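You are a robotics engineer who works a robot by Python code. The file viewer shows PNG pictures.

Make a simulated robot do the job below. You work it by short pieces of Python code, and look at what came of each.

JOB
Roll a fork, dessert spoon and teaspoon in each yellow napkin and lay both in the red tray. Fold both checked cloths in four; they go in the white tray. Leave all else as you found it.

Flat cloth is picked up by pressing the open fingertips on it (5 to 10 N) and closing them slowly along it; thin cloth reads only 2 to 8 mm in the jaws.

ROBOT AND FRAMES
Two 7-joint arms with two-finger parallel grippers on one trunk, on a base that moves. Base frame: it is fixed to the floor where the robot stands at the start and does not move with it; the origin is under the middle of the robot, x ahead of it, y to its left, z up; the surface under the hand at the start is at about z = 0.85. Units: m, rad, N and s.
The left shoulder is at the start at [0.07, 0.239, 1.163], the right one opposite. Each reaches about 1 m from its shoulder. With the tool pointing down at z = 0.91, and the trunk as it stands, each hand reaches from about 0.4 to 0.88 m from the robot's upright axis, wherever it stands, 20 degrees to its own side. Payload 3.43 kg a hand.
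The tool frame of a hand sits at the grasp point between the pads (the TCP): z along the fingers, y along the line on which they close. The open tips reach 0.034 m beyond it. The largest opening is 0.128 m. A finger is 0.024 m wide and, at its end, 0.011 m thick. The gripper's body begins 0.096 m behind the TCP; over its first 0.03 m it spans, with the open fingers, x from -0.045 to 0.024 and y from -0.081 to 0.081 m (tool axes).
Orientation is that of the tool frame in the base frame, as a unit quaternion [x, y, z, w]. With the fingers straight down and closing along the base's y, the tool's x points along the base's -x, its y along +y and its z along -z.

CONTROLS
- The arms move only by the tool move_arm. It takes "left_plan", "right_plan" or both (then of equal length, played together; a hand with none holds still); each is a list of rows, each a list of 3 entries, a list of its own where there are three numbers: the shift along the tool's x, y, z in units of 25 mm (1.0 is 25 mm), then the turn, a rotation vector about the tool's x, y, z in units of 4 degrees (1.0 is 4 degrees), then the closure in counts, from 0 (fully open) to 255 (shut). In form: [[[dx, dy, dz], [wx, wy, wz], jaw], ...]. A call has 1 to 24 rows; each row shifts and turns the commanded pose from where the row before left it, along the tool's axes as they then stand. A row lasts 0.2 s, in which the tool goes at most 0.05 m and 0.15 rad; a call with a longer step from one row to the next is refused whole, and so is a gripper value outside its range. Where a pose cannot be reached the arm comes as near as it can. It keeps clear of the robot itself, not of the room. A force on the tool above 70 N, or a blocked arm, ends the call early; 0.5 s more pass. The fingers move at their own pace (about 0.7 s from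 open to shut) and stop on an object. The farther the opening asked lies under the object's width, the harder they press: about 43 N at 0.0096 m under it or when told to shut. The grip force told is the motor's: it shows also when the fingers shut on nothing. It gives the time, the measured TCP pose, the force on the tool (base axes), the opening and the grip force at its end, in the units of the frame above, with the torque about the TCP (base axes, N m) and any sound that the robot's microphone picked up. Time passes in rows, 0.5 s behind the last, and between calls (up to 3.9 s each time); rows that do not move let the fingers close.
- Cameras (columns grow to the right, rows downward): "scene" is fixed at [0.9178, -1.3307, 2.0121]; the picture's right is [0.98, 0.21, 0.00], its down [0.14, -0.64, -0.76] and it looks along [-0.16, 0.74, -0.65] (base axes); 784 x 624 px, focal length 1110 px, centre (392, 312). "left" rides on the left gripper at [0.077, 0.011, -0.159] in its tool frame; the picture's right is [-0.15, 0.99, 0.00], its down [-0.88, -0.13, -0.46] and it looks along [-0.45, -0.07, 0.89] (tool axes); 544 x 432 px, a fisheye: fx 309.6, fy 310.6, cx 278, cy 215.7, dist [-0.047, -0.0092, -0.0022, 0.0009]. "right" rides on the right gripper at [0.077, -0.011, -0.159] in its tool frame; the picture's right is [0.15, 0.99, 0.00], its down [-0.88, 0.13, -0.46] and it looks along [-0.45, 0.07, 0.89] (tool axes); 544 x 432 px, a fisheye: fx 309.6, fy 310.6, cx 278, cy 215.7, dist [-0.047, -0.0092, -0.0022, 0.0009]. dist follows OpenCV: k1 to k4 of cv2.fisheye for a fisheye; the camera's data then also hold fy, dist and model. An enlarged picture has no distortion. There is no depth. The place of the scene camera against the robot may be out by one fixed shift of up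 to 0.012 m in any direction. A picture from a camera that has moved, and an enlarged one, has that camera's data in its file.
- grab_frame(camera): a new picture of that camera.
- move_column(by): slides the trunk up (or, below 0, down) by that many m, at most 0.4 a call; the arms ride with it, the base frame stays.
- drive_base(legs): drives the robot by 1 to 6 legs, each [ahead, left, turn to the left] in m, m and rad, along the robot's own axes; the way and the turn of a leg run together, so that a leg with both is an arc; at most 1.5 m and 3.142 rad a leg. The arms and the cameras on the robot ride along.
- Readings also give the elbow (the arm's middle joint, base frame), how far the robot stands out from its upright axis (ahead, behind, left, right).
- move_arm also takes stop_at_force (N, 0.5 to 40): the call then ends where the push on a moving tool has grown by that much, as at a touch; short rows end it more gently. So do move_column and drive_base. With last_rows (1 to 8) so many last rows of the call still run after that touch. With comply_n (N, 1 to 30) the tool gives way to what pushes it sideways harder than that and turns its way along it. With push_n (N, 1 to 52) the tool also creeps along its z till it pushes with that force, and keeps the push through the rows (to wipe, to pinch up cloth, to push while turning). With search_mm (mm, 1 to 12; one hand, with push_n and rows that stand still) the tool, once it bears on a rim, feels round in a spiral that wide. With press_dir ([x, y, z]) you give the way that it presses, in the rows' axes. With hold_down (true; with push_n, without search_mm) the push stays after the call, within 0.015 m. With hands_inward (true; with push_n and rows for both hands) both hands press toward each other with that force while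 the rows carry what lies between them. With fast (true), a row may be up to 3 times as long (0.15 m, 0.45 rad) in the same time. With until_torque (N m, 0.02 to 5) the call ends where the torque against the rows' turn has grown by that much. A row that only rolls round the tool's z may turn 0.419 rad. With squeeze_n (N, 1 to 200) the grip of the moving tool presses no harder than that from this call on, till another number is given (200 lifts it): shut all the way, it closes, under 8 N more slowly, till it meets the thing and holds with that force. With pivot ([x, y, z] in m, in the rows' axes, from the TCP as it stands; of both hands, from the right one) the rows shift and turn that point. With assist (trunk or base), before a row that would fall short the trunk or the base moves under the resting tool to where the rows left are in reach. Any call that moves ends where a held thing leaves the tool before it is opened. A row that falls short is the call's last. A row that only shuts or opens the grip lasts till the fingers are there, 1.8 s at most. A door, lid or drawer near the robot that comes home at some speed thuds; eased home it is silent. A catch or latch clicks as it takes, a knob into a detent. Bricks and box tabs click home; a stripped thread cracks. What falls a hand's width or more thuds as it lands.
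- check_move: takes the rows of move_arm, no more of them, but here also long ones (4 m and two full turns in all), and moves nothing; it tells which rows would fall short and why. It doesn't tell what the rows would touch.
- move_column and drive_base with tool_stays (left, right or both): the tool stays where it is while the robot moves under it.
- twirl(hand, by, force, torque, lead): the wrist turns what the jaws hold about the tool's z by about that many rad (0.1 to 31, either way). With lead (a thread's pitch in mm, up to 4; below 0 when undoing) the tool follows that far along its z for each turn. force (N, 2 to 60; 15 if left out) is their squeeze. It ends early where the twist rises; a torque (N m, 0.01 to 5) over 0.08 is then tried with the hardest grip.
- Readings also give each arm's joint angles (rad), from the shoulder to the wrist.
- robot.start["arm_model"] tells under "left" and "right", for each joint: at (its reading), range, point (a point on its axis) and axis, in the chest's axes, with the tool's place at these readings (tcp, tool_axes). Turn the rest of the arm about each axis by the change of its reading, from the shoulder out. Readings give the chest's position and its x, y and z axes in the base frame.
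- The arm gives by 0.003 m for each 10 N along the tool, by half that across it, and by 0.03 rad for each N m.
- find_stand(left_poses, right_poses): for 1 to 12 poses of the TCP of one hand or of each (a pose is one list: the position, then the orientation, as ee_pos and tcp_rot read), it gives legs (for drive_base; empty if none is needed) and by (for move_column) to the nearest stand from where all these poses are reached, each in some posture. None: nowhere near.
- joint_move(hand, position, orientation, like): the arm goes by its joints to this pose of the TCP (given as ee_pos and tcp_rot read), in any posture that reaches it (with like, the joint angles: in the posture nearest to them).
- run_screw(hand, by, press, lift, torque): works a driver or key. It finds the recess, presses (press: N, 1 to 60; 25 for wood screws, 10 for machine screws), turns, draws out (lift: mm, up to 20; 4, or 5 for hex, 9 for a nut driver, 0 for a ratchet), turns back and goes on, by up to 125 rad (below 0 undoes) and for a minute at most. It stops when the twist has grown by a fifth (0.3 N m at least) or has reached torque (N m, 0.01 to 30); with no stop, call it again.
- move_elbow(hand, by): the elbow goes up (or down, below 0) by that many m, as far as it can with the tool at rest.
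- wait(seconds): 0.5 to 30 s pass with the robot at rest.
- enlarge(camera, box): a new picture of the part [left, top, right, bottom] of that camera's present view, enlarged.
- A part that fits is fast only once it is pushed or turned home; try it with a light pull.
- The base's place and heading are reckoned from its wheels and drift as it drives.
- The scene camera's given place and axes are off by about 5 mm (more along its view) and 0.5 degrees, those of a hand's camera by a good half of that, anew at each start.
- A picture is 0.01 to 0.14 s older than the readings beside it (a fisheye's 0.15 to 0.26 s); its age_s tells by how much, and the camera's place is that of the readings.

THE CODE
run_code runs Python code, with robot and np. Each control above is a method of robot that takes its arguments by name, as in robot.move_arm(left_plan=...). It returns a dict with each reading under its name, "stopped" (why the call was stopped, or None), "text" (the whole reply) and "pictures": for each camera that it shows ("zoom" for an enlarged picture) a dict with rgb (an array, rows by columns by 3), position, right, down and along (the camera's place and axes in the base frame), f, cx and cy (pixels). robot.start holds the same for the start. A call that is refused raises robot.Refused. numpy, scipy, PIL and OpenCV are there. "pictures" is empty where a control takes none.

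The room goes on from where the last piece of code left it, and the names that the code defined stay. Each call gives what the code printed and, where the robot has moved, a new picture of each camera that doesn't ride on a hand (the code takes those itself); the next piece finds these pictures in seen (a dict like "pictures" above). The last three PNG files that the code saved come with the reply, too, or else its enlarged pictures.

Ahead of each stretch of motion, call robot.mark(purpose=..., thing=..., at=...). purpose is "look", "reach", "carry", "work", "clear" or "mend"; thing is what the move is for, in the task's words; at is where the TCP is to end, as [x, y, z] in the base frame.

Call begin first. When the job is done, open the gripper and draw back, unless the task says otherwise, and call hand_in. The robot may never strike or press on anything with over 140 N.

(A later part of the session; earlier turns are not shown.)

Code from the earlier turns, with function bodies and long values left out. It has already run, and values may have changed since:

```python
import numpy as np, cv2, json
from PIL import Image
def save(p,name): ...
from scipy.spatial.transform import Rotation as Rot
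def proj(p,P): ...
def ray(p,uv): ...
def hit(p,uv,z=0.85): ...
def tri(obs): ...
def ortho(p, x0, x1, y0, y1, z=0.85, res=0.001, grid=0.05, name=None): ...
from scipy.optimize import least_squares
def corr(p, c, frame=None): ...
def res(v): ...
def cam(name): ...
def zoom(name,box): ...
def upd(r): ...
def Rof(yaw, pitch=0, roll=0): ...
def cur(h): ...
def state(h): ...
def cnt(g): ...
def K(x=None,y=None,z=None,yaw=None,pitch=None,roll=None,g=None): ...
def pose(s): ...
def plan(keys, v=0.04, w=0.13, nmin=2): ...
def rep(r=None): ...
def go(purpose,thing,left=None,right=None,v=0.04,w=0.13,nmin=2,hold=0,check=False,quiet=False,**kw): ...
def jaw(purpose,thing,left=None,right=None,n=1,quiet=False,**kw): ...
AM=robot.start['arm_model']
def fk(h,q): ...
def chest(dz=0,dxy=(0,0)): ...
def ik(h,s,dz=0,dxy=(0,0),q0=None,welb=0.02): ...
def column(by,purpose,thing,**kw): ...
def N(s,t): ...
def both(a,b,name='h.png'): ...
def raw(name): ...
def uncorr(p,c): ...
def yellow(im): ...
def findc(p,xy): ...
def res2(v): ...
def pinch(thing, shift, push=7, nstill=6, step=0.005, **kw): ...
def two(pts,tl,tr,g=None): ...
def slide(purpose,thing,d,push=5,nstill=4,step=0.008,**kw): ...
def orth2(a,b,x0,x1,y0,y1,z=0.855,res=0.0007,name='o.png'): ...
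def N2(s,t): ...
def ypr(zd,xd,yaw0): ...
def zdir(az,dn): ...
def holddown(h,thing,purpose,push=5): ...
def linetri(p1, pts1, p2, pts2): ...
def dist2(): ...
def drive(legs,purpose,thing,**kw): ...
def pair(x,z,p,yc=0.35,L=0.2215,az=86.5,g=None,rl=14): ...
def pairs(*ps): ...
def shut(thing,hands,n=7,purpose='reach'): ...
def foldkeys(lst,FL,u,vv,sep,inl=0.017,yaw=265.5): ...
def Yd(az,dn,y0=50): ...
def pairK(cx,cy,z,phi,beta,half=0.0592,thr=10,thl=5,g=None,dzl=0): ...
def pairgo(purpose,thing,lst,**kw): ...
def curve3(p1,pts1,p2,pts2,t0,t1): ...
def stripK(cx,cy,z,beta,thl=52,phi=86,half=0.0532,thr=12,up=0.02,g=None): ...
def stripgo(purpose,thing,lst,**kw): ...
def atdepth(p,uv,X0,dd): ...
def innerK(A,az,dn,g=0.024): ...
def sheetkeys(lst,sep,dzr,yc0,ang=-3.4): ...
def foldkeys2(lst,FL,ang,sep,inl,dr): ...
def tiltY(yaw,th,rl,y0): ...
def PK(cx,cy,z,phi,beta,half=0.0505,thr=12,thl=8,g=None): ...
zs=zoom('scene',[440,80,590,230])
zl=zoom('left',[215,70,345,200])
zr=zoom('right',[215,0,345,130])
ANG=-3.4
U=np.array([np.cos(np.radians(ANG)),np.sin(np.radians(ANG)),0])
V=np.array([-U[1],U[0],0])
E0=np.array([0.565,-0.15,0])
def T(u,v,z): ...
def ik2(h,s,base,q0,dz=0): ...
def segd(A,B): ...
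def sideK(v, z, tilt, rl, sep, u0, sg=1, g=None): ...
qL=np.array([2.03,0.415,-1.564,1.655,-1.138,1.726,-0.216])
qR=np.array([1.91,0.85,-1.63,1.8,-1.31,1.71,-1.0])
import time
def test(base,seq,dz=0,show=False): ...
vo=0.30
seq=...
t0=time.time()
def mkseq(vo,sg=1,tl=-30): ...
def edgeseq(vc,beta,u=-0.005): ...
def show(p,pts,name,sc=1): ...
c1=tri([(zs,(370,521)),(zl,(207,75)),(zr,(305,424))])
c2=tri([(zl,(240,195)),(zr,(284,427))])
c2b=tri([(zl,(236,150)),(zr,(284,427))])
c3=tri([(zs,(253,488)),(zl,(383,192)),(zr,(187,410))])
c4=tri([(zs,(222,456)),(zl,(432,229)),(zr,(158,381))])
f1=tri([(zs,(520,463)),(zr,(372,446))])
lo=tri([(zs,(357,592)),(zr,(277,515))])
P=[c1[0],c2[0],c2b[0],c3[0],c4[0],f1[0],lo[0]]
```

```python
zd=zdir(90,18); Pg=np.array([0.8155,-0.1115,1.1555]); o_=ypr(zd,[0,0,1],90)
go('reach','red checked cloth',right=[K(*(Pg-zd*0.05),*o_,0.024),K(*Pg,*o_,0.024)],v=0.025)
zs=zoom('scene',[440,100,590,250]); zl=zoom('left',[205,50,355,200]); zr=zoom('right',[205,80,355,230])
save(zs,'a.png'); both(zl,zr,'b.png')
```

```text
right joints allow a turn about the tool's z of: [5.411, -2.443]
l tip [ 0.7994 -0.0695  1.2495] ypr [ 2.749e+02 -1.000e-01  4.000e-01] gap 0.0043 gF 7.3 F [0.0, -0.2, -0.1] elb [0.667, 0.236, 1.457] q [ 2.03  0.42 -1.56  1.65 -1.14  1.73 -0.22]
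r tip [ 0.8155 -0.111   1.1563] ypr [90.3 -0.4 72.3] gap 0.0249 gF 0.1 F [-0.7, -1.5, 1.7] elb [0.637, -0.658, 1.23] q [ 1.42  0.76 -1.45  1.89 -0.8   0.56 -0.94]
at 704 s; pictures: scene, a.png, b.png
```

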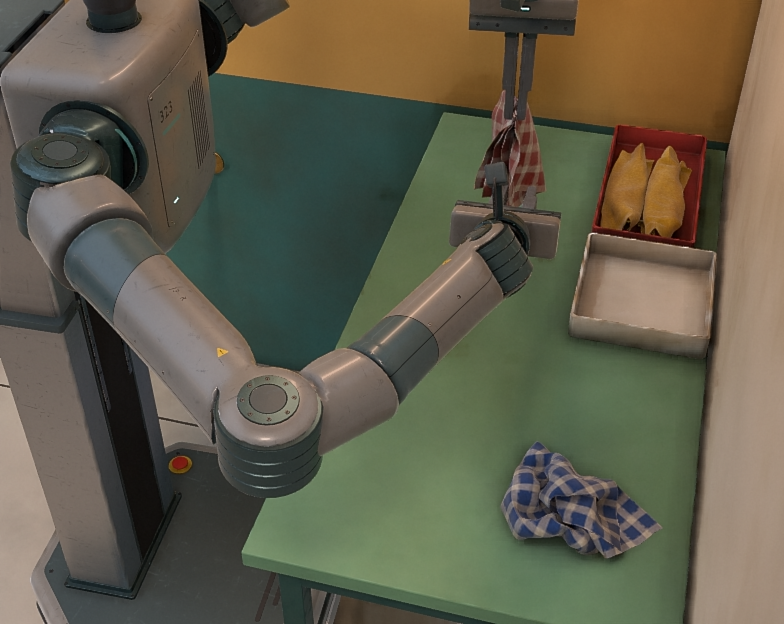

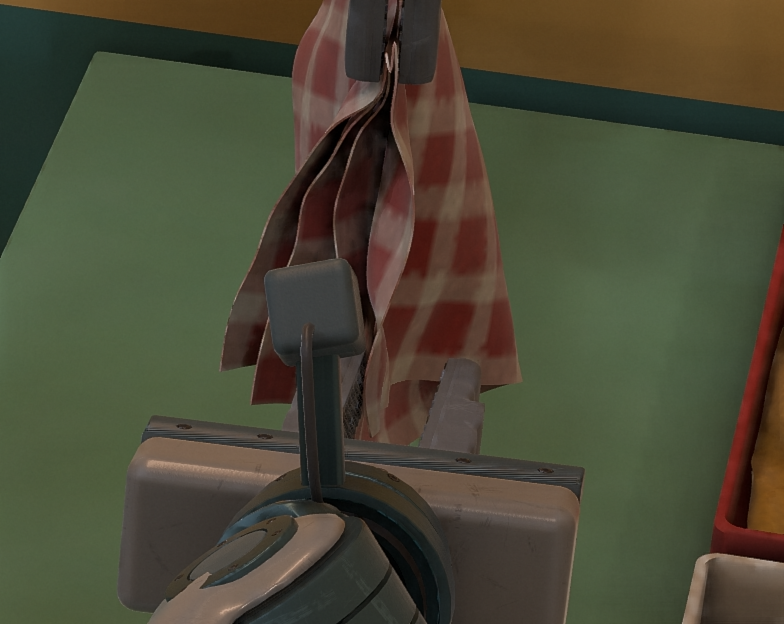

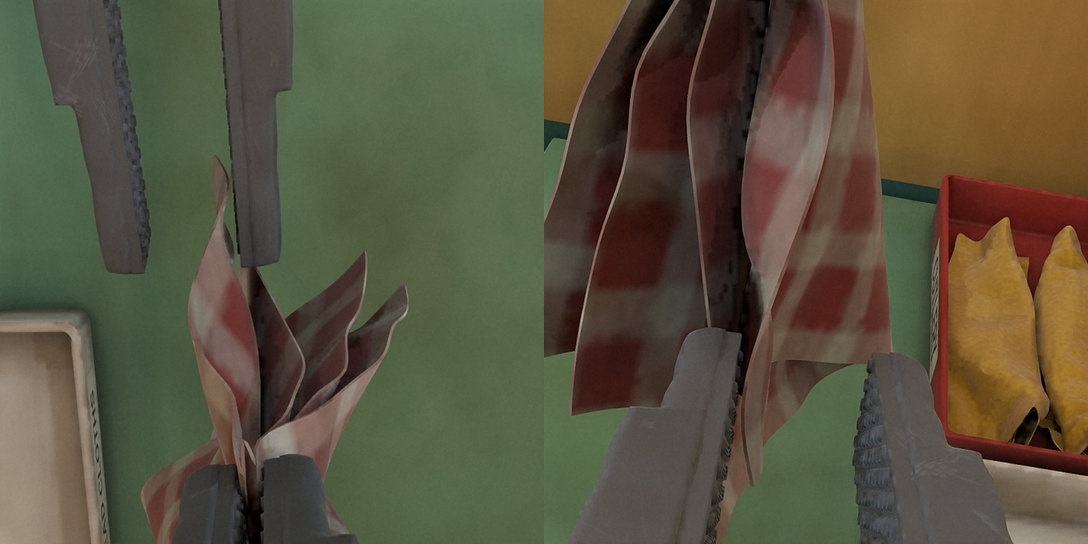

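```python
go('reach','red checked cloth',right=[K(0.809,None,None,g=0.0)],nmin=4,hold=2)
jaw('clear','red checked cloth',left=0.04,n=2,quiet=True)
go('work','red checked cloth',left=[K(0.80,-0.04,1.31,275,0,-15,0.04),K(0.77,0.10,1.27,272,0,-50,0.03),K(0.74,0.14,1.14,270,0,-75,0.03)],
   right=[K(0.80,-0.13,1.17,90,0,62),K(0.765,-0.14,1.25,90,0,25),K(0.74,-0.13,1.30,90,0,-5)],v=0.04,hold=3)
zs=zoom('scene',[370,40,600,300]); pl=cam('left'); pr=cam('right'); save(zs,'a.png'); both(pl,pr,'b.png')
```

```text
right joints allow a turn about the tool's z of: [5.411, -2.443]
l tip [ 0.7993 -0.0697  1.2496] ypr [ 2.749e+02 -1.000e-01  4.000e-01] gap 0.0043 gF 7.2 F [-0.1, 0.2, 0.3] elb [0.667, 0.236, 1.457] q [ 2.03  0.42 -1.56  1.65 -1.14  1.73 -0.22]
r tip [ 0.8089 -0.1112  1.1557] ypr [90.4 -0.4 71.8] gap 0.0017 gF 42.8 F [0.4, -0.8, 1.9] elb [0.635, -0.66, 1.233] q [ 1.43  0.77 -1.47  1.92 -0.82  0.55 -0.92]
left joints allow a turn about the tool's z of: [1.571, -4.712] | right joints allow a turn about the tool's z of: [3.84, -2.967]
l tip [0.7411 0.1381 1.1389] ypr [271.3   1.4 -75.3] gap 0.0314 gF 0.1 F [1.3, -2.5, -1.8] elb [0.416, 0.505, 1.238] q [ 1.15  1.36 -1.25  1.8  -0.36  1.14 -1.54]
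r tip [ 0.7406 -0.1314  1.2997] ypr [89.9 -0.  -4.9] gap 0.0017 gF 43.0 F [-0.1, 0.7, 0.9] elb [0.619, -0.429, 1.57] q [ 2.34  0.17 -1.82  1.58 -0.84  1.59 -0.28]
at 713 s; pictures: scene, a.png, b.png
```

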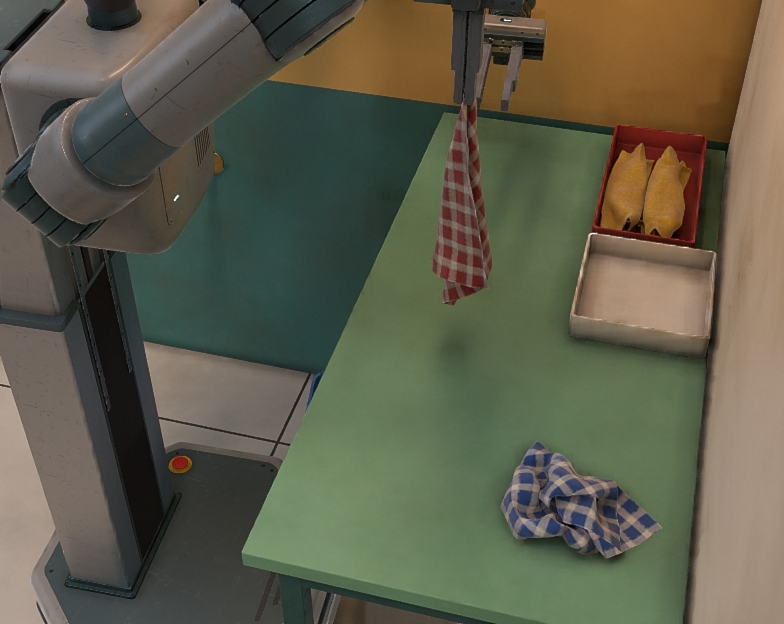

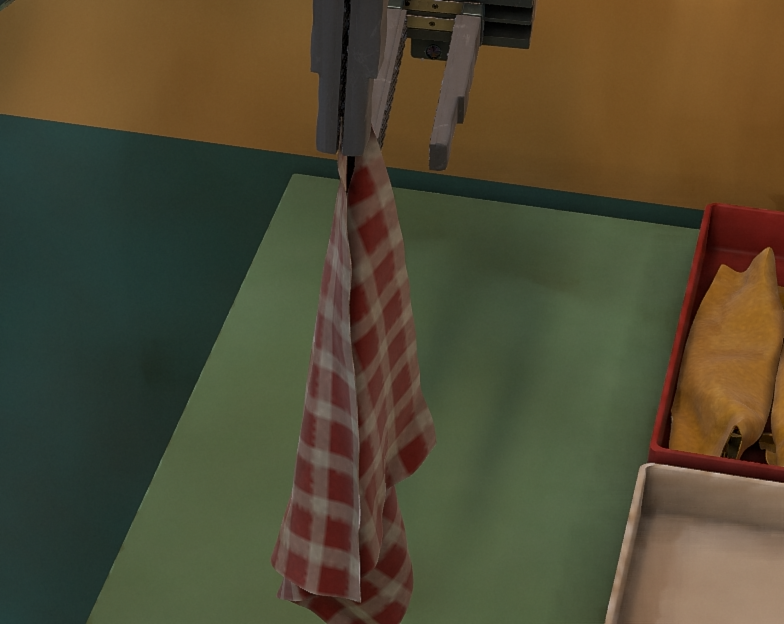

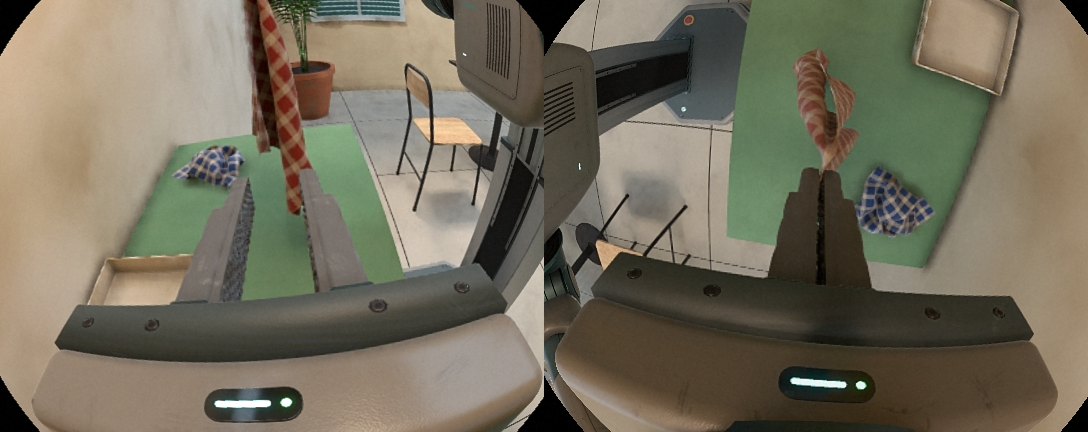

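```python
zs=zoom('scene',[400,190,530,320]); zl=zoom('left',[170,10,390,230]); zr=zoom('right',[210,35,350,175]); save(zs,'a.png'); both(zl,zr,'b.png')
```

```text
at 714 s; pictures: a.png, b.png
```

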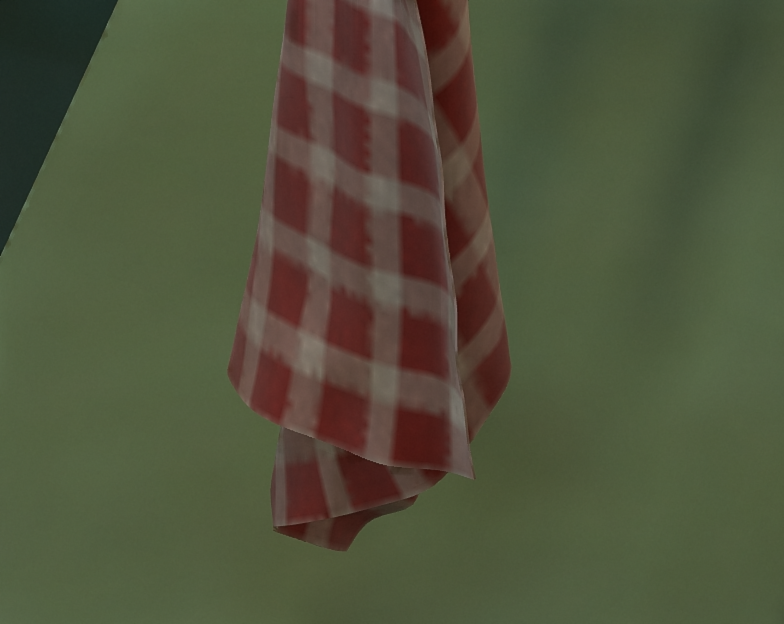

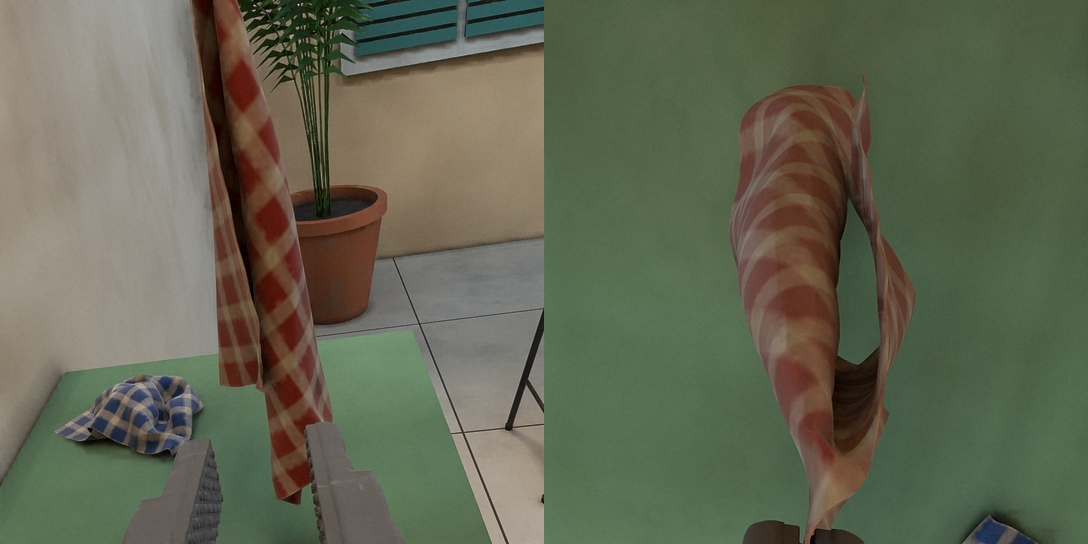

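```python
c=tri([(zl,(261,389)),(zr,(320,75))]); print(c)
c_=tri([(zl,(220,385)),(zr,(371,295))]); print('flap back',c_)
o2=tri([(zs,(473,478)),(zr,(341,410))]); print('other',o2)
ortho(zr,0.68,0.82,-0.22,-0.02,z=c[0][2],res=0.0003,grid=0.02,name='a.png')
zl2=zoom('left',[235,110,325,200]); zr2=zoom('right',[240,40,330,130]); both(zl2,zr2,'b.png')
```

```text
(array([ 0.74970319, -0.03925755,  1.06520593]), [np.float64(0.00028329433906101544), np.float64(0.000283294339061226)])
flap back (array([ 0.78732492, -0.11860029,  1.0291462 ]), [np.float64(0.00033794332609236193), np.float64(0.0003379433260922026)])
other (array([ 0.78374274, -0.17134732,  1.02942608]), [np.float64(9.259855012218555e-05), np.float64(9.259855012191506e-05)])
at 714 s; pictures: a.png, b.png
```

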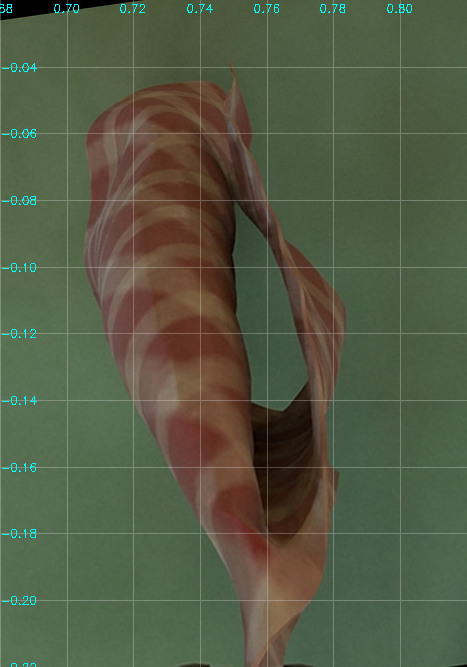

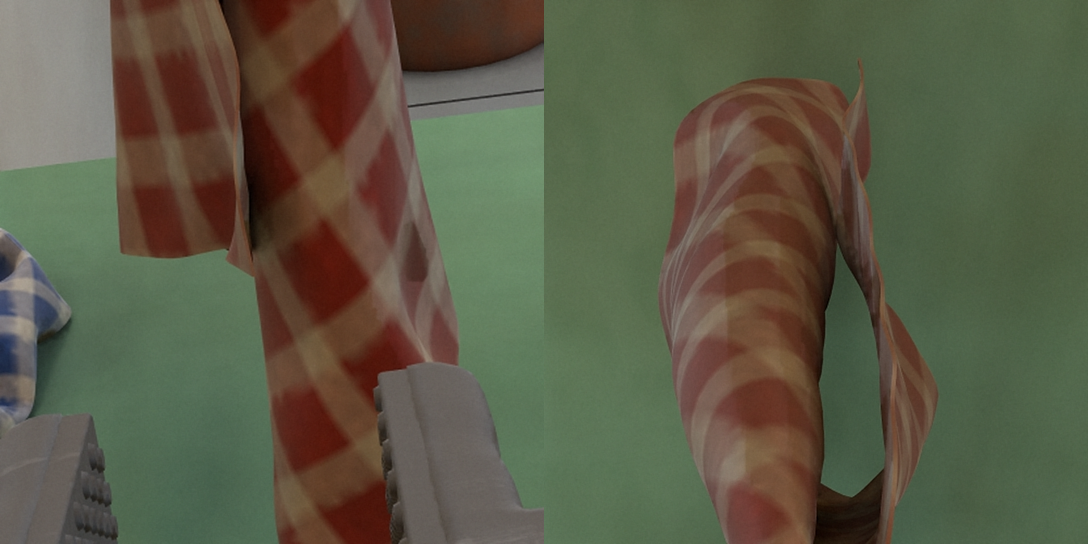

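```python
zd=zdir(270,12); Pg=np.array([0.757,-0.065,1.072]); o_=ypr(zd,[0,0,1],270)
go('reach','red checked cloth',left=[K(*(Pg-zd*0.06),*o_,0.025),K(*(Pg-zd*0.004),*o_,0.025)],v=0.03,hold=1)
zl=zoom('left',[215,100,345,230]); zr=zoom('right',[235,20,345,130]); both(zl,zr,'b.png')
```

```text
left joints allow a turn about the tool's z of: [2.094, -5.411]
l tip [ 0.7563 -0.0609  1.0734] ypr [268.   -1.8 -77.8] gap 0.0253 gF 0.0 F [1.3, -2.7, -1.9] elb [0.527, 0.447, 1.181] q [ 1.14  1.04 -1.42  1.97 -0.48  0.66 -1.49]
r tip [ 0.7403 -0.1308  1.3   ] ypr [89.9 -0.  -4.9] gap 0.0017 gF 43.2 F [0.1, 0.0, 0.9] elb [0.618, -0.428, 1.57] q [ 2.34  0.17 -1.82  1.58 -0.84  1.59 -0.28]
at 717 s; pictures: scene, b.png
```

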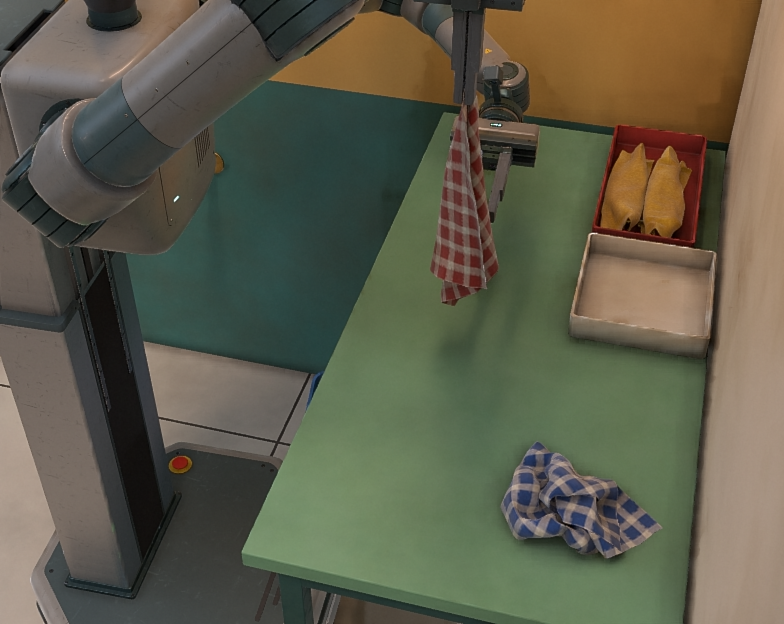

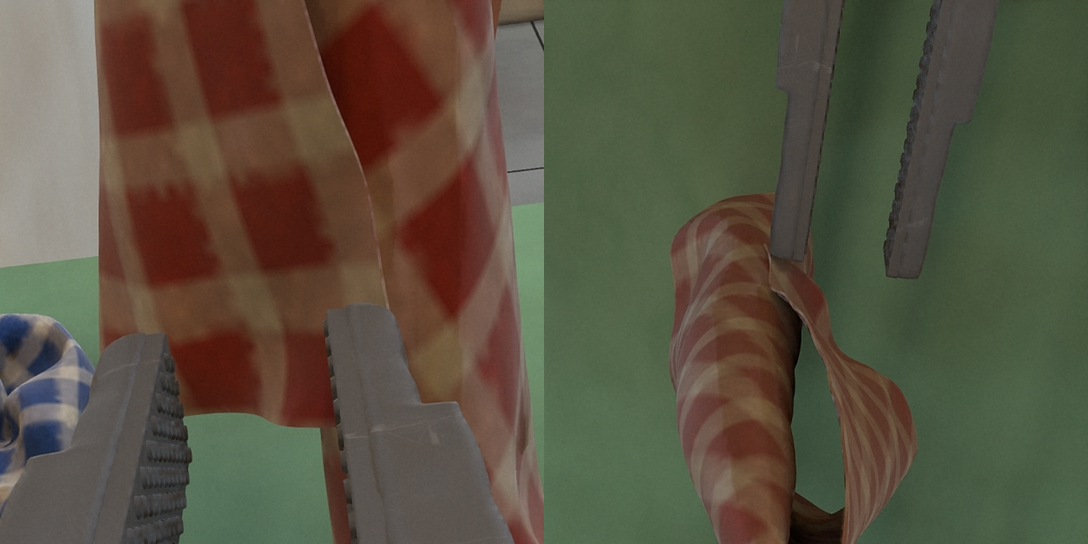

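```python
go('mend','red checked cloth',left=[K(*(Pg-zd*0.05+[-0.003,0,0]),*o_,0.025)],v=0.025,hold=4)
zl=zoom('left',[215,90,345,220]); zr=zoom('right',[235,20,345,130]); both(zl,zr,'b.png')
```

```text
left joints allow a turn about the tool's z of: [2.094, -5.411]
l tip [ 0.7535 -0.0158  1.0818] ypr [270.5   0.6 -78.4] gap 0.0253 gF 0.2 F [1.4, -3.1, -2.0] elb [0.496, 0.466, 1.188] q [ 1.11  1.13 -1.36  1.95 -0.43  0.75 -1.54]
r tip [ 0.7403 -0.1309  1.2999] ypr [89.9 -0.  -4.9] gap 0.0017 gF 43.3 F [0.0, 0.1, 0.4] elb [0.618, -0.428, 1.57] q [ 2.34  0.17 -1.82  1.58 -0.84  1.59 -0.28]
at 720 s; pictures: scene, b.png
```

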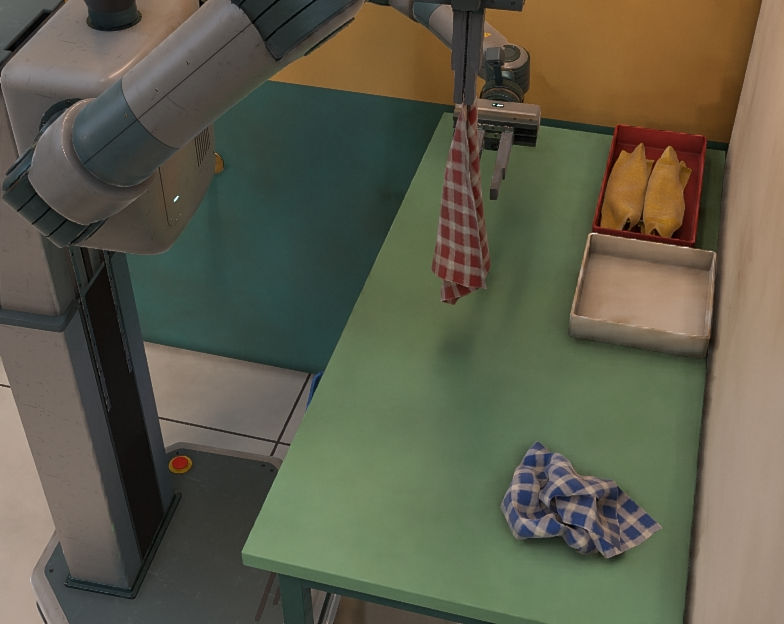

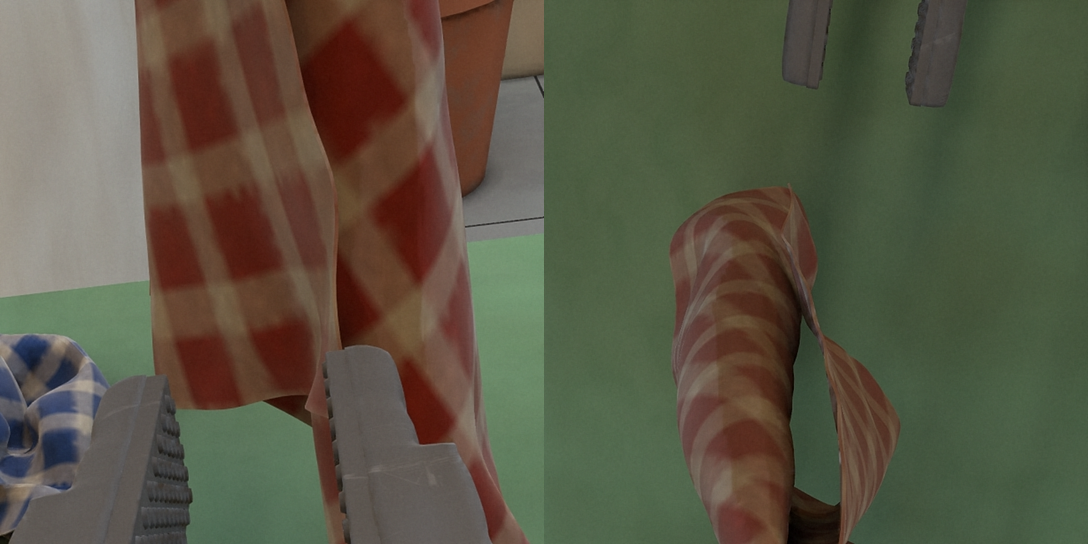

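```python
zl2=zoom('left',[255,130,335,210]); zr2=zoom('right',[250,40,320,110]); both(zl2,zr2,'b.png')
ortho(zr,0.69,0.81,-0.16,0.0,z=1.068,res=0.0003,grid=0.01,name='a.png')
print(zr['position'],zl['position'])
```

```text
[ 0.73210395 -0.03771298  1.4859654 ] [0.74239446 0.1573033  1.19511133]
at 720 s; pictures: b.png, a.png
```

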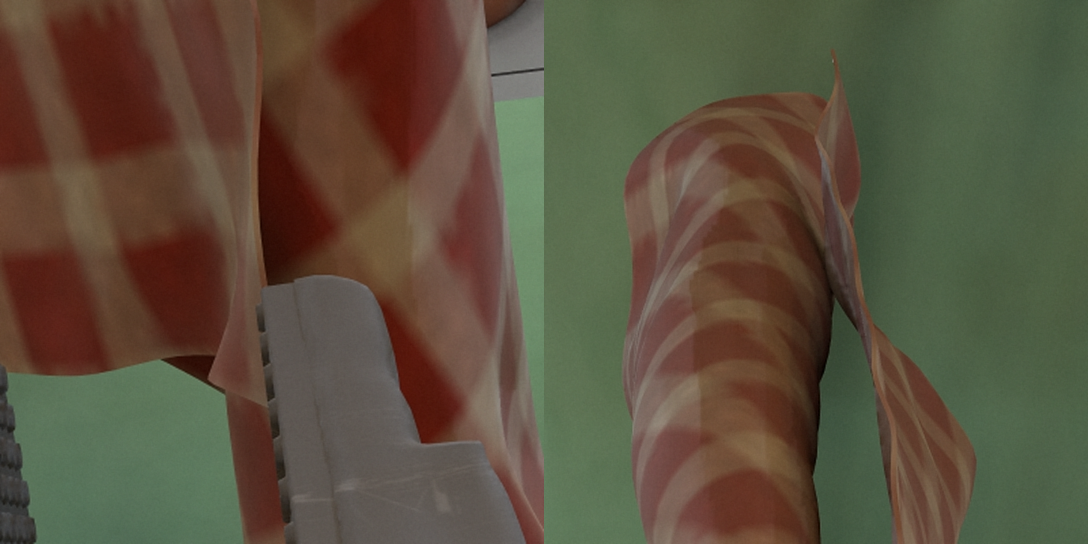

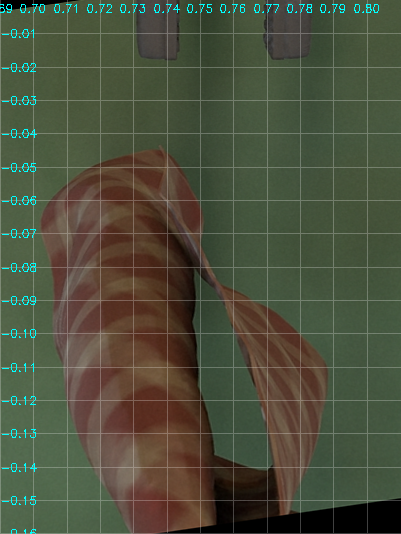

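```python
zl2=zoom('left',[255,130,335,210]); zr2=zoom('right',[250,40,320,110]); both(zl2,zr2,'b.png')
ortho(zr2,0.70,0.79,-0.11,-0.02,z=1.068,res=0.00017,grid=0.01,name='a.png')
```

```text
at 720 s; pictures: b.png, a.png
```

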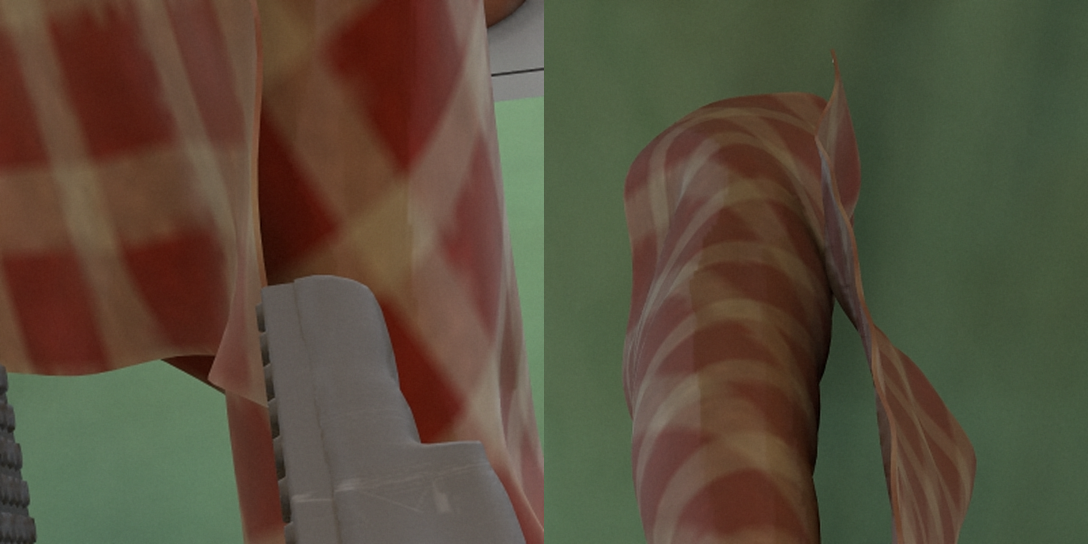

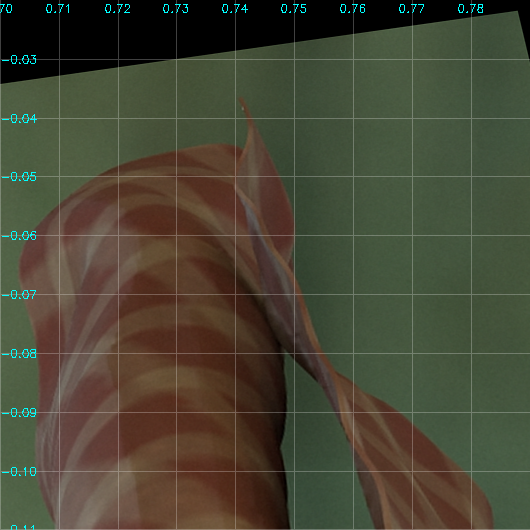

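```python
Pg=np.array([0.7465,-0.060,1.072])
go('reach','red checked cloth',left=[K(*(Pg-zd*0.034),*o_,0.025),K(*(Pg-zd*0.018),*o_,0.025),K(*Pg,*o_,0.025)],v=0.01,hold=2)
zl=zoom('left',[225,110,345,230]); zr=zoom('right',[240,25,330,115]); both(zl,zr,'b.png')
```

```text
left joints allow a turn about the tool's z of: [2.094, -5.411]
l tip [ 0.7465 -0.0603  1.0714] ypr [269.8  -0.3 -77.9] gap 0.0253 gF 0.1 F [1.5, -2.6, -1.9] elb [0.518, 0.451, 1.178] q [ 1.11  1.06 -1.39  2.   -0.5   0.64 -1.48]
r tip [ 0.7405 -0.1311  1.2998] ypr [89.9 -0.  -4.9] gap 0.0017 gF 42.8 F [0.0, 0.1, 0.4] elb [0.618, -0.428, 1.57] q [ 2.34  0.17 -1.82  1.58 -0.84  1.59 -0.28]
at 722 s; pictures: scene, b.png
```

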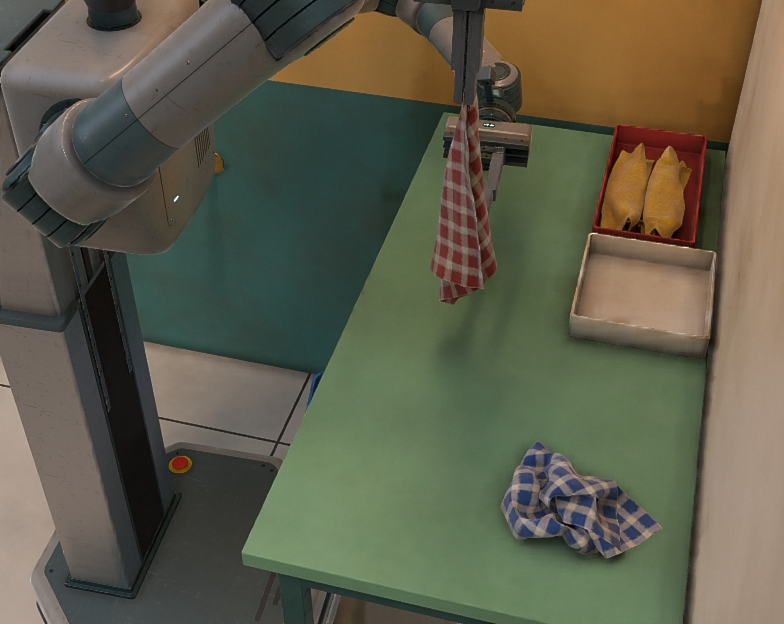

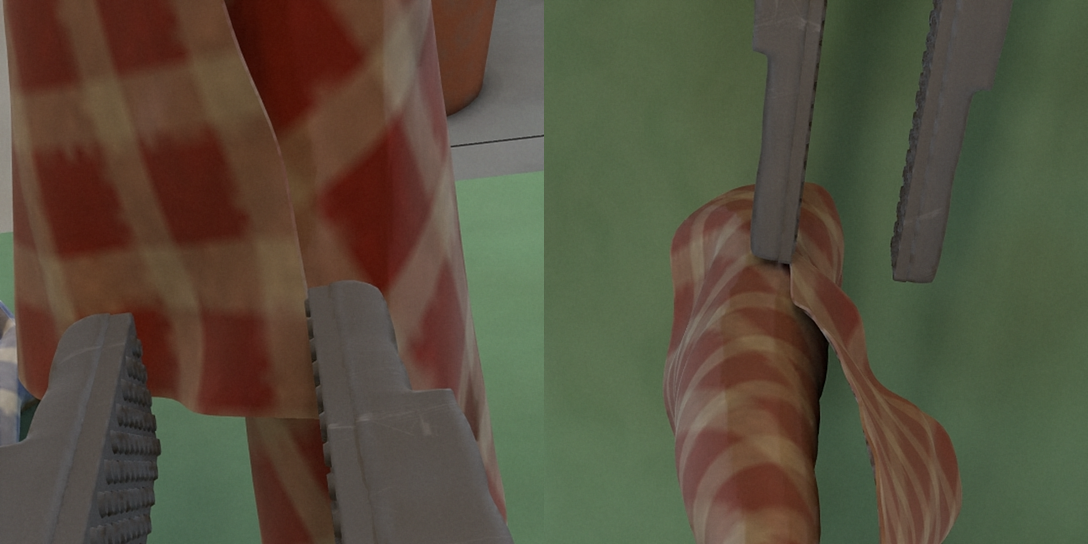

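```python
go('mend','red checked cloth',left=[K(0.7465,-0.028,1.078,*o_,0.03),K(0.738,-0.022,1.079,*o_,0.038)],v=0.015,hold=5)
```

```text
left joints allow a turn about the tool's z of: [2.094, -5.411]
l tip [ 0.7385 -0.0222  1.0795] ypr [270.9   0.7 -78. ] gap 0.0379 gF 0.1 F [1.4, -2.9, -2.0] elb [0.491, 0.469, 1.191] q [ 1.1   1.14 -1.38  2.   -0.44  0.71 -1.53]
r tip [ 0.7404 -0.1311  1.2998] ypr [89.9 -0.  -4.9] gap 0.0017 gF 43.1 F [-0.4, 0.0, 0.8] elb [0.619, -0.428, 1.571] q [ 2.34  0.17 -1.82  1.58 -0.84  1.58 -0.28]
at 724 s; pictures: scene
```

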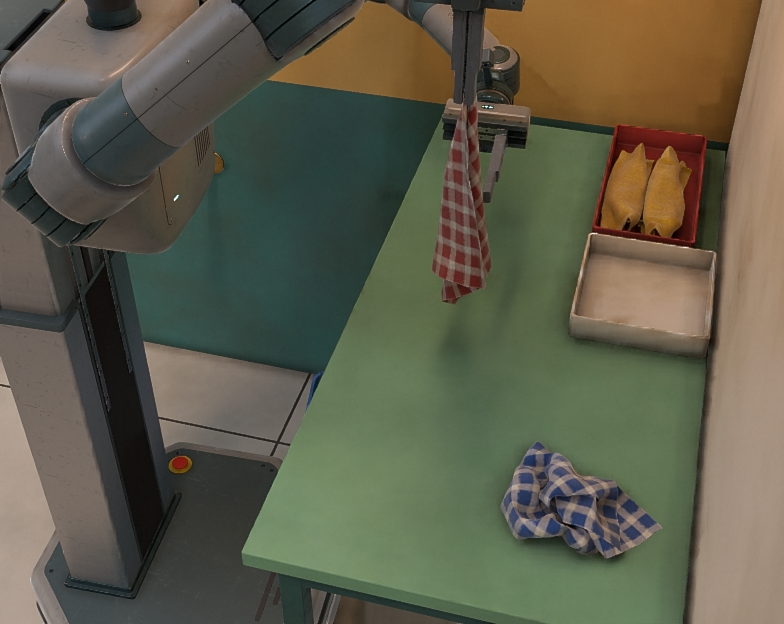

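```python
zl2=zoom('left',[235,130,335,230]); zr2=zoom('right',[240,20,330,110]); both(zl2,zr2,'b.png')
ortho(zr2,0.70,0.79,-0.10,-0.01,z=1.075,res=0.00017,grid=0.01,name='a.png')
```

```text
at 724 s; pictures: b.png, a.png
```

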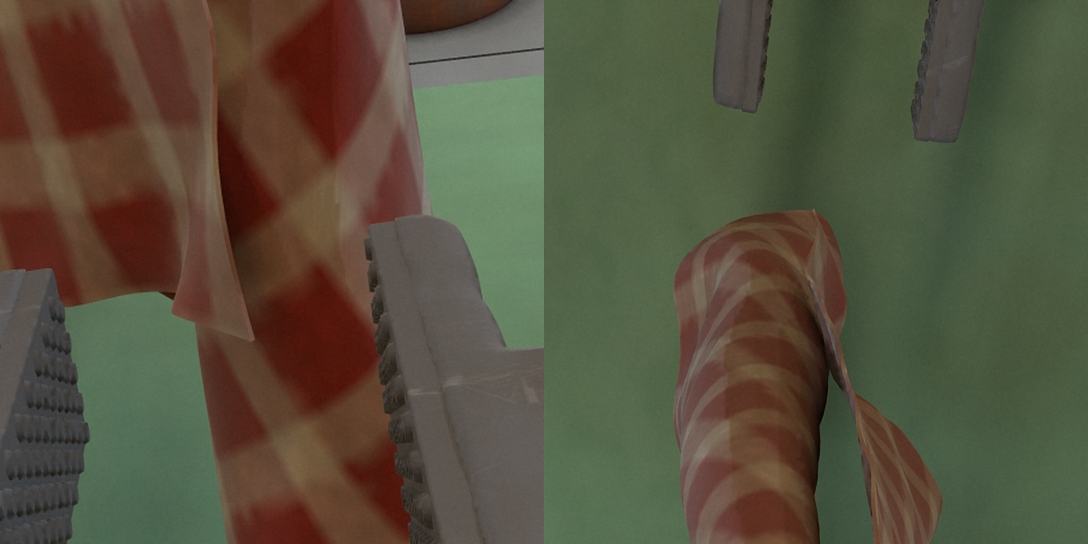

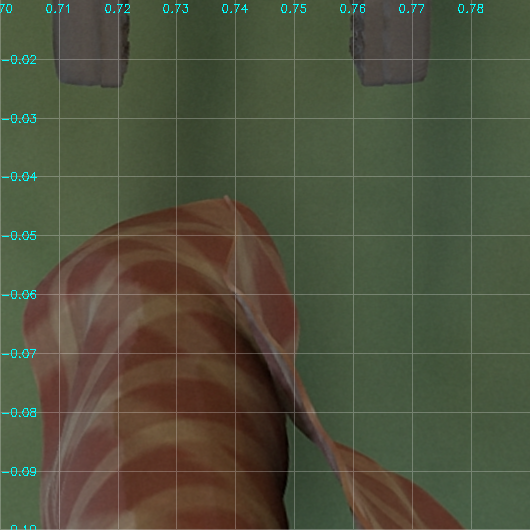

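```python
c=tri([(zl2,(252,340)),(zr2,(271,210))]); print(c)
Pg=np.array([0.7395,c[0][1]-0.022,c[0][2]+0.007])
go('reach','red checked cloth',left=[K(*Pg,*o_,0.038)],v=0.012,hold=3)
zl=zoom('left',[225,110,345,230]); zr=zoom('right',[240,25,330,115]); both(zl,zr,'b.png')
```

```text
(array([ 0.73853319, -0.04365035,  1.0612363 ]), [np.float64(0.0005758053994252187), np.float64(0.0005758053994254498)])
left joints allow a turn about the tool's z of: [2.094, -5.585]
l tip [ 0.7388 -0.0655  1.0678] ypr [269.8  -0.4 -78. ] gap 0.0379 gF 0.1 F [1.5, -2.6, -1.9] elb [0.517, 0.451, 1.177] q [ 1.1   1.06 -1.4   2.02 -0.51  0.61 -1.48]
r tip [ 0.7405 -0.131   1.2998] ypr [89.9 -0.  -4.9] gap 0.0017 gF 43.3 F [-0.3, 0.1, 0.8] elb [0.619, -0.428, 1.571] q [ 2.34  0.17 -1.82  1.58 -0.84  1.58 -0.28]
at 726 s; pictures: scene, b.png
```

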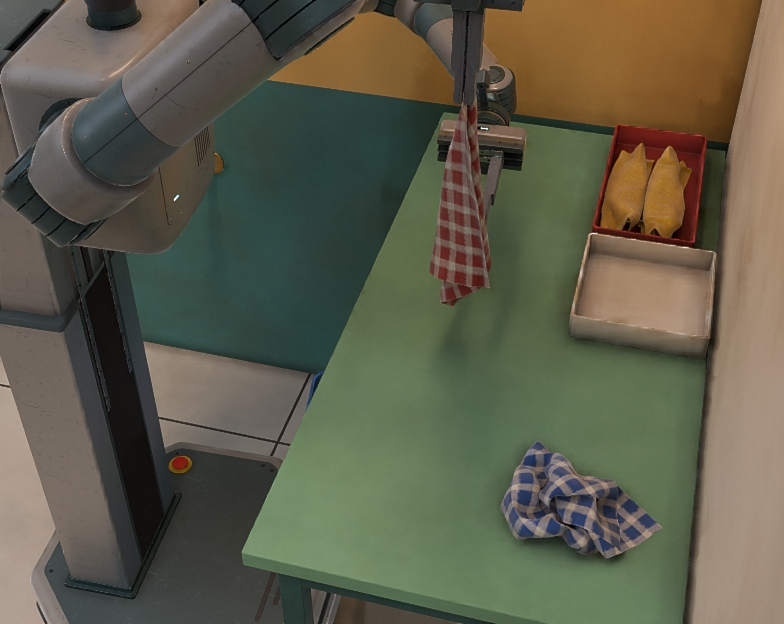

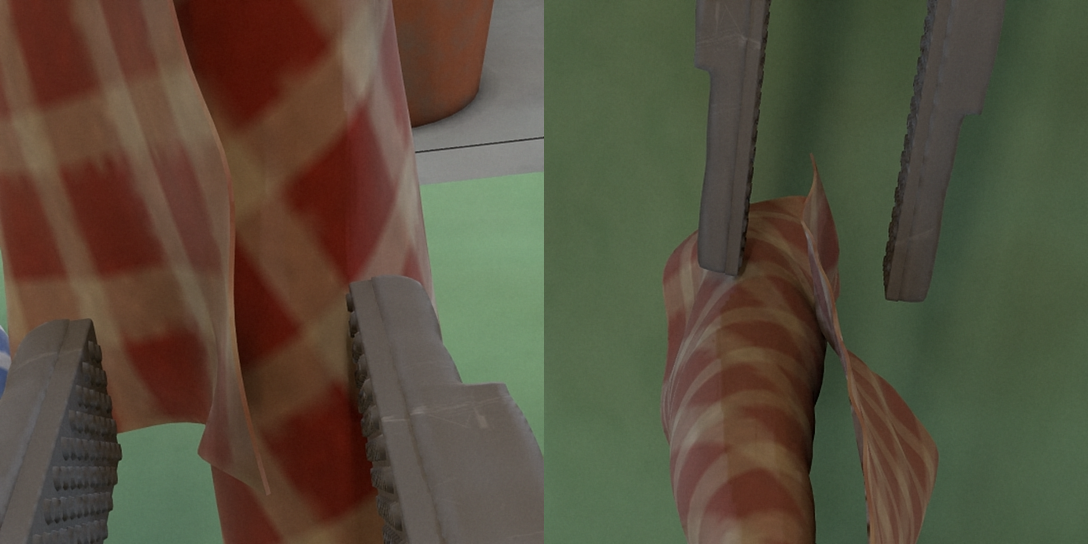

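```python
c=tri([(zl,(268,493)),(zr,(268,153))]); print(c)
Pg=np.array([0.7425,c[0][1]-0.0225,c[0][2]+0.008]); print(Pg)
go('reach','red checked cloth',left=[K(*Pg,*o_,0.014)],nmin=5,quiet=True)
jaw('reach','red checked cloth',left=0.0,n=1)
zl=zoom('left',[225,110,345,230]); zr=zoom('right',[240,25,330,115]); both(zl,zr,'b.png')
```

```text
(array([ 0.73686919, -0.03842279,  1.06264639]), [np.float64(0.0005347133086915486), np.float64(0.000534713308691759)])
[ 0.7425     -0.06092279  1.07064639]
left joints allow a turn about the tool's z of: [2.094, -5.411]
l tip [ 0.7436 -0.0609  1.0715] ypr [268.9  -1.1 -78.2] gap 0.0017 gF 42.9 F [1.1, -2.9, -2.0] elb [0.5171, 0.451, 1.178] q [ 1.11  1.06 -1.39  2.   -0.5   0.64 -1.48]
r tip [ 0.7406 -0.1312  1.2998] ypr [89.9 -0.  -4.9] gap 0.0017 gF 42.8 F [-0.5, 0.0, 0.7] elb [0.619, -0.428, 1.571] q [ 2.34  0.17 -1.82  1.58 -0.84  1.58 -0.28]
at 729 s; pictures: scene, b.png
```

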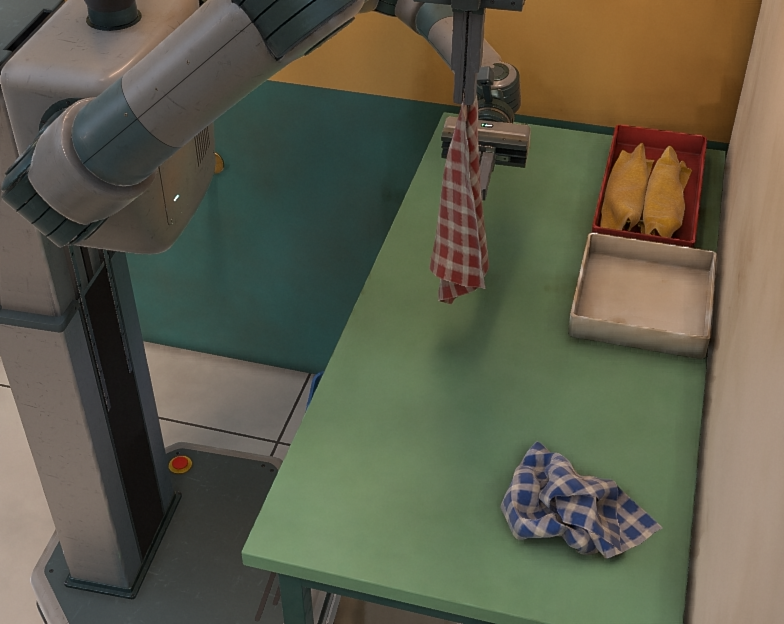

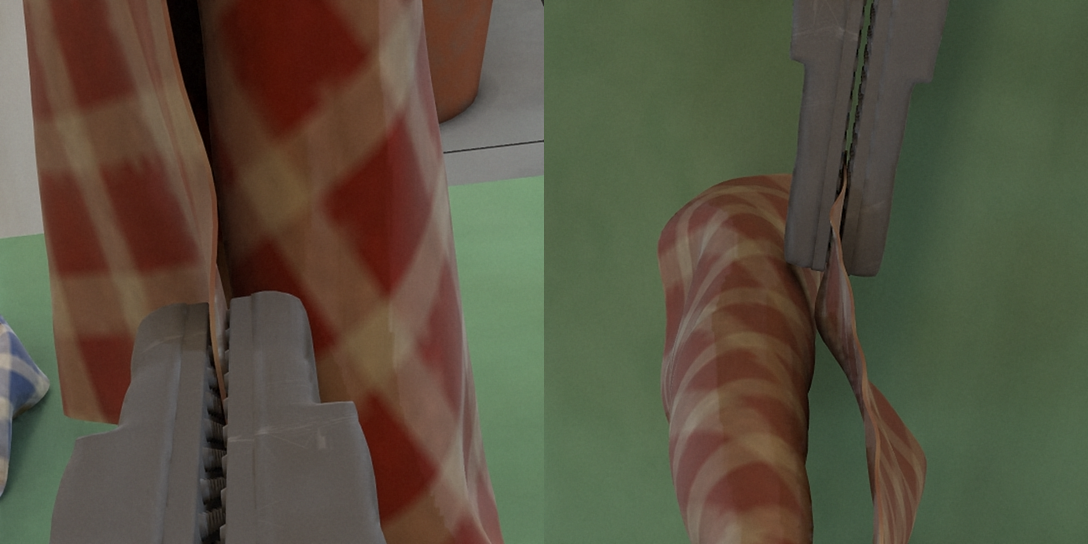

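```python
def trayseq():
    return [pairK(0.90,0.068,1.14,86,15,0.06,10,8),pairK(1.075,0.056,0.985,86,38,0.06,10,8),pairK(0.97,0.063,0.88,86,35,0.06,10,8)]
res=[]; t0=time.time()
for xb in (0.06,0.11,0.16):
  for hd in (15,25,35):
    for dv in (0.2,0.26,0.32,0.38):
      for dz in (-0.08,0.02):
        base=(xb,-0.147,hd); a=test(base,mkseq(dv),dz)
        if a[0]<0.05:
            b=test(base,edgeseq(dv-0.074,50),dz); res.append((base,dv,dz,float(a[0]),float(a[1]),float(b[0])))
for r_ in res: print(r_)
print(time.time()-t0)
for base in [(0.233,-0.147,0),(0.233,-0.147,20),(0.25,-0.1,25),(0.3,-0.1,25)]: print(base,test(base,trayseq()))
```

```text
((0.11, -0.147, 25), 0.2, -0.08, 0.002, 0.204, 0.359)
((0.11, -0.147, 35), 0.26, -0.08, 0.001, 0.213, 0.208)
((0.16, -0.147, 15), 0.2, -0.08, 0.008, 0.216, 0.929)
((0.16, -0.147, 25), 0.2, -0.08, 0.0, 0.188, 0.687)
((0.16, -0.147, 25), 0.2, 0.02, 0.001, 0.214, 0.22)
((0.16, -0.147, 25), 0.26, -0.08, 0.006, 0.229, 0.563)
((0.16, -0.147, 35), 0.26, -0.08, 0.0, 0.196, 0.265)
((0.16, -0.147, 35), 0.26, 0.02, 0.001, 0.225, 0.08)
((0.16, -0.147, 35), 0.32, -0.08, 0.012, 0.242, 0.083)
16.49600887298584
(0.233, -0.147, 0) (np.float64(0.0), np.float64(0.131))
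(0.233, -0.147, 20) (np.float64(0.0), np.float64(0.131))
(0.25, -0.1, 25) (np.float64(0.0), np.float64(0.131))
(0.3, -0.1, 25) (np.float64(0.0), np.float64(0.131))
at 729 s; pictures: none, as the robot has not moved
```

```python
def shK(c,az,el,sep,tl,tr,tilt=0,g=None):
    # az: azimuth of right->left; el: how far the left is below the right (deg); tl,tr: inward lean; tilt>0: fingers toward az-90
    a=np.radians(az); e=np.array([np.cos(a),np.sin(a),0]); f=np.array([np.sin(a),-np.cos(a),0]); zz=np.array([0,0,1.])
    w=e*np.cos(np.radians(el))-zz*np.sin(np.radians(el)); d=-zz*np.cos(np.radians(tilt))+f*np.sin(np.radians(tilt))
    zl_=d*np.cos(np.radians(tl))-e*np.sin(np.radians(tl)); zr_=d*np.cos(np.radians(tr))+e*np.sin(np.radians(tr))
    xl=-e*np.cos(np.radians(tl))-d*np.sin(np.radians(tl)); xr=e*np.cos(np.radians(tr))-d*np.sin(np.radians(tr))
    c=np.array(c,float)
    return K(*(c+w*sep/2),*ypr(zl_,xl,180+az),g),K(*(c-w*sep/2),*ypr(zr_,xr,az),g)
def shgo(purpose,thing,lst,**kw):
    ks=[shK(*a) for a in lst]
    return go(purpose,thing,left=[k[0] for k in ks],right=[k[1] for k in ks],**kw)
HD=33
lst=[((0.745,-0.11,1.19),93,55,0.243,62,-3),((0.75,-0.15,1.19),112,25,0.247,33,4),((0.75,-0.20,1.19),176.6-HD,0,0.250,10,10)]
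for a in lst: print(np.round(shK(*a)[0][:6],3),np.round(shK(*a)[1][:6],3))
print(test((0.233,-0.147,0),[shK(*a) for a in lst],show=True))
shgo('work','red checked cloth',lst,check=True)
```

```text
[ 7.4100e-01 -4.0000e-02  1.0900e+00  2.7637e+02  5.6210e+00 -6.1853e+01] [ 0.749 -0.18   1.29  93.004  0.157 -2.996]
[ 7.08000e-01 -4.60000e-02  1.13800e+00  2.95722e+02  1.36730e+01
 -3.03300e+01] [  0.792  -0.254   1.242 112.049  -1.501   3.708]
[ 6.49000e-01 -1.26000e-01  1.19000e+00  3.24018e+02  8.07800e+00
 -5.91500e+00] [  0.851  -0.274   1.19  144.018  -8.078   5.915]
0 0.0 0.0 0.274 [ 1.41  1.12 -1.56  2.11 -0.88  0.64 -0.96] [ 2.07  0.31 -1.49  1.66 -1.07  1.8  -0.21] [0.52 0.46 1.25] [ 0.67 -0.49  1.48]
1 0.0 0.0 0.268 [ 1.8   0.94 -1.56  2.37 -1.49  1.06  0.29] [ 1.97  0.52 -1.52  1.7  -1.13  1.71 -0.71] [0.58 0.42 1.34] [ 0.66 -0.57  1.43]
2 0.0 0.0 0.262 [ 2.08  0.42 -1.55  2.24 -1.23  1.39  1.18] [ 1.87  0.5  -1.59  1.47 -1.14  1.71 -1.49] [0.66 0.24 1.48] [ 0.68 -0.56  1.4 ]
(np.float64(0.0), np.float64(0.262))
14 rows; every row is in reach
at 729 s; pictures: scene
```

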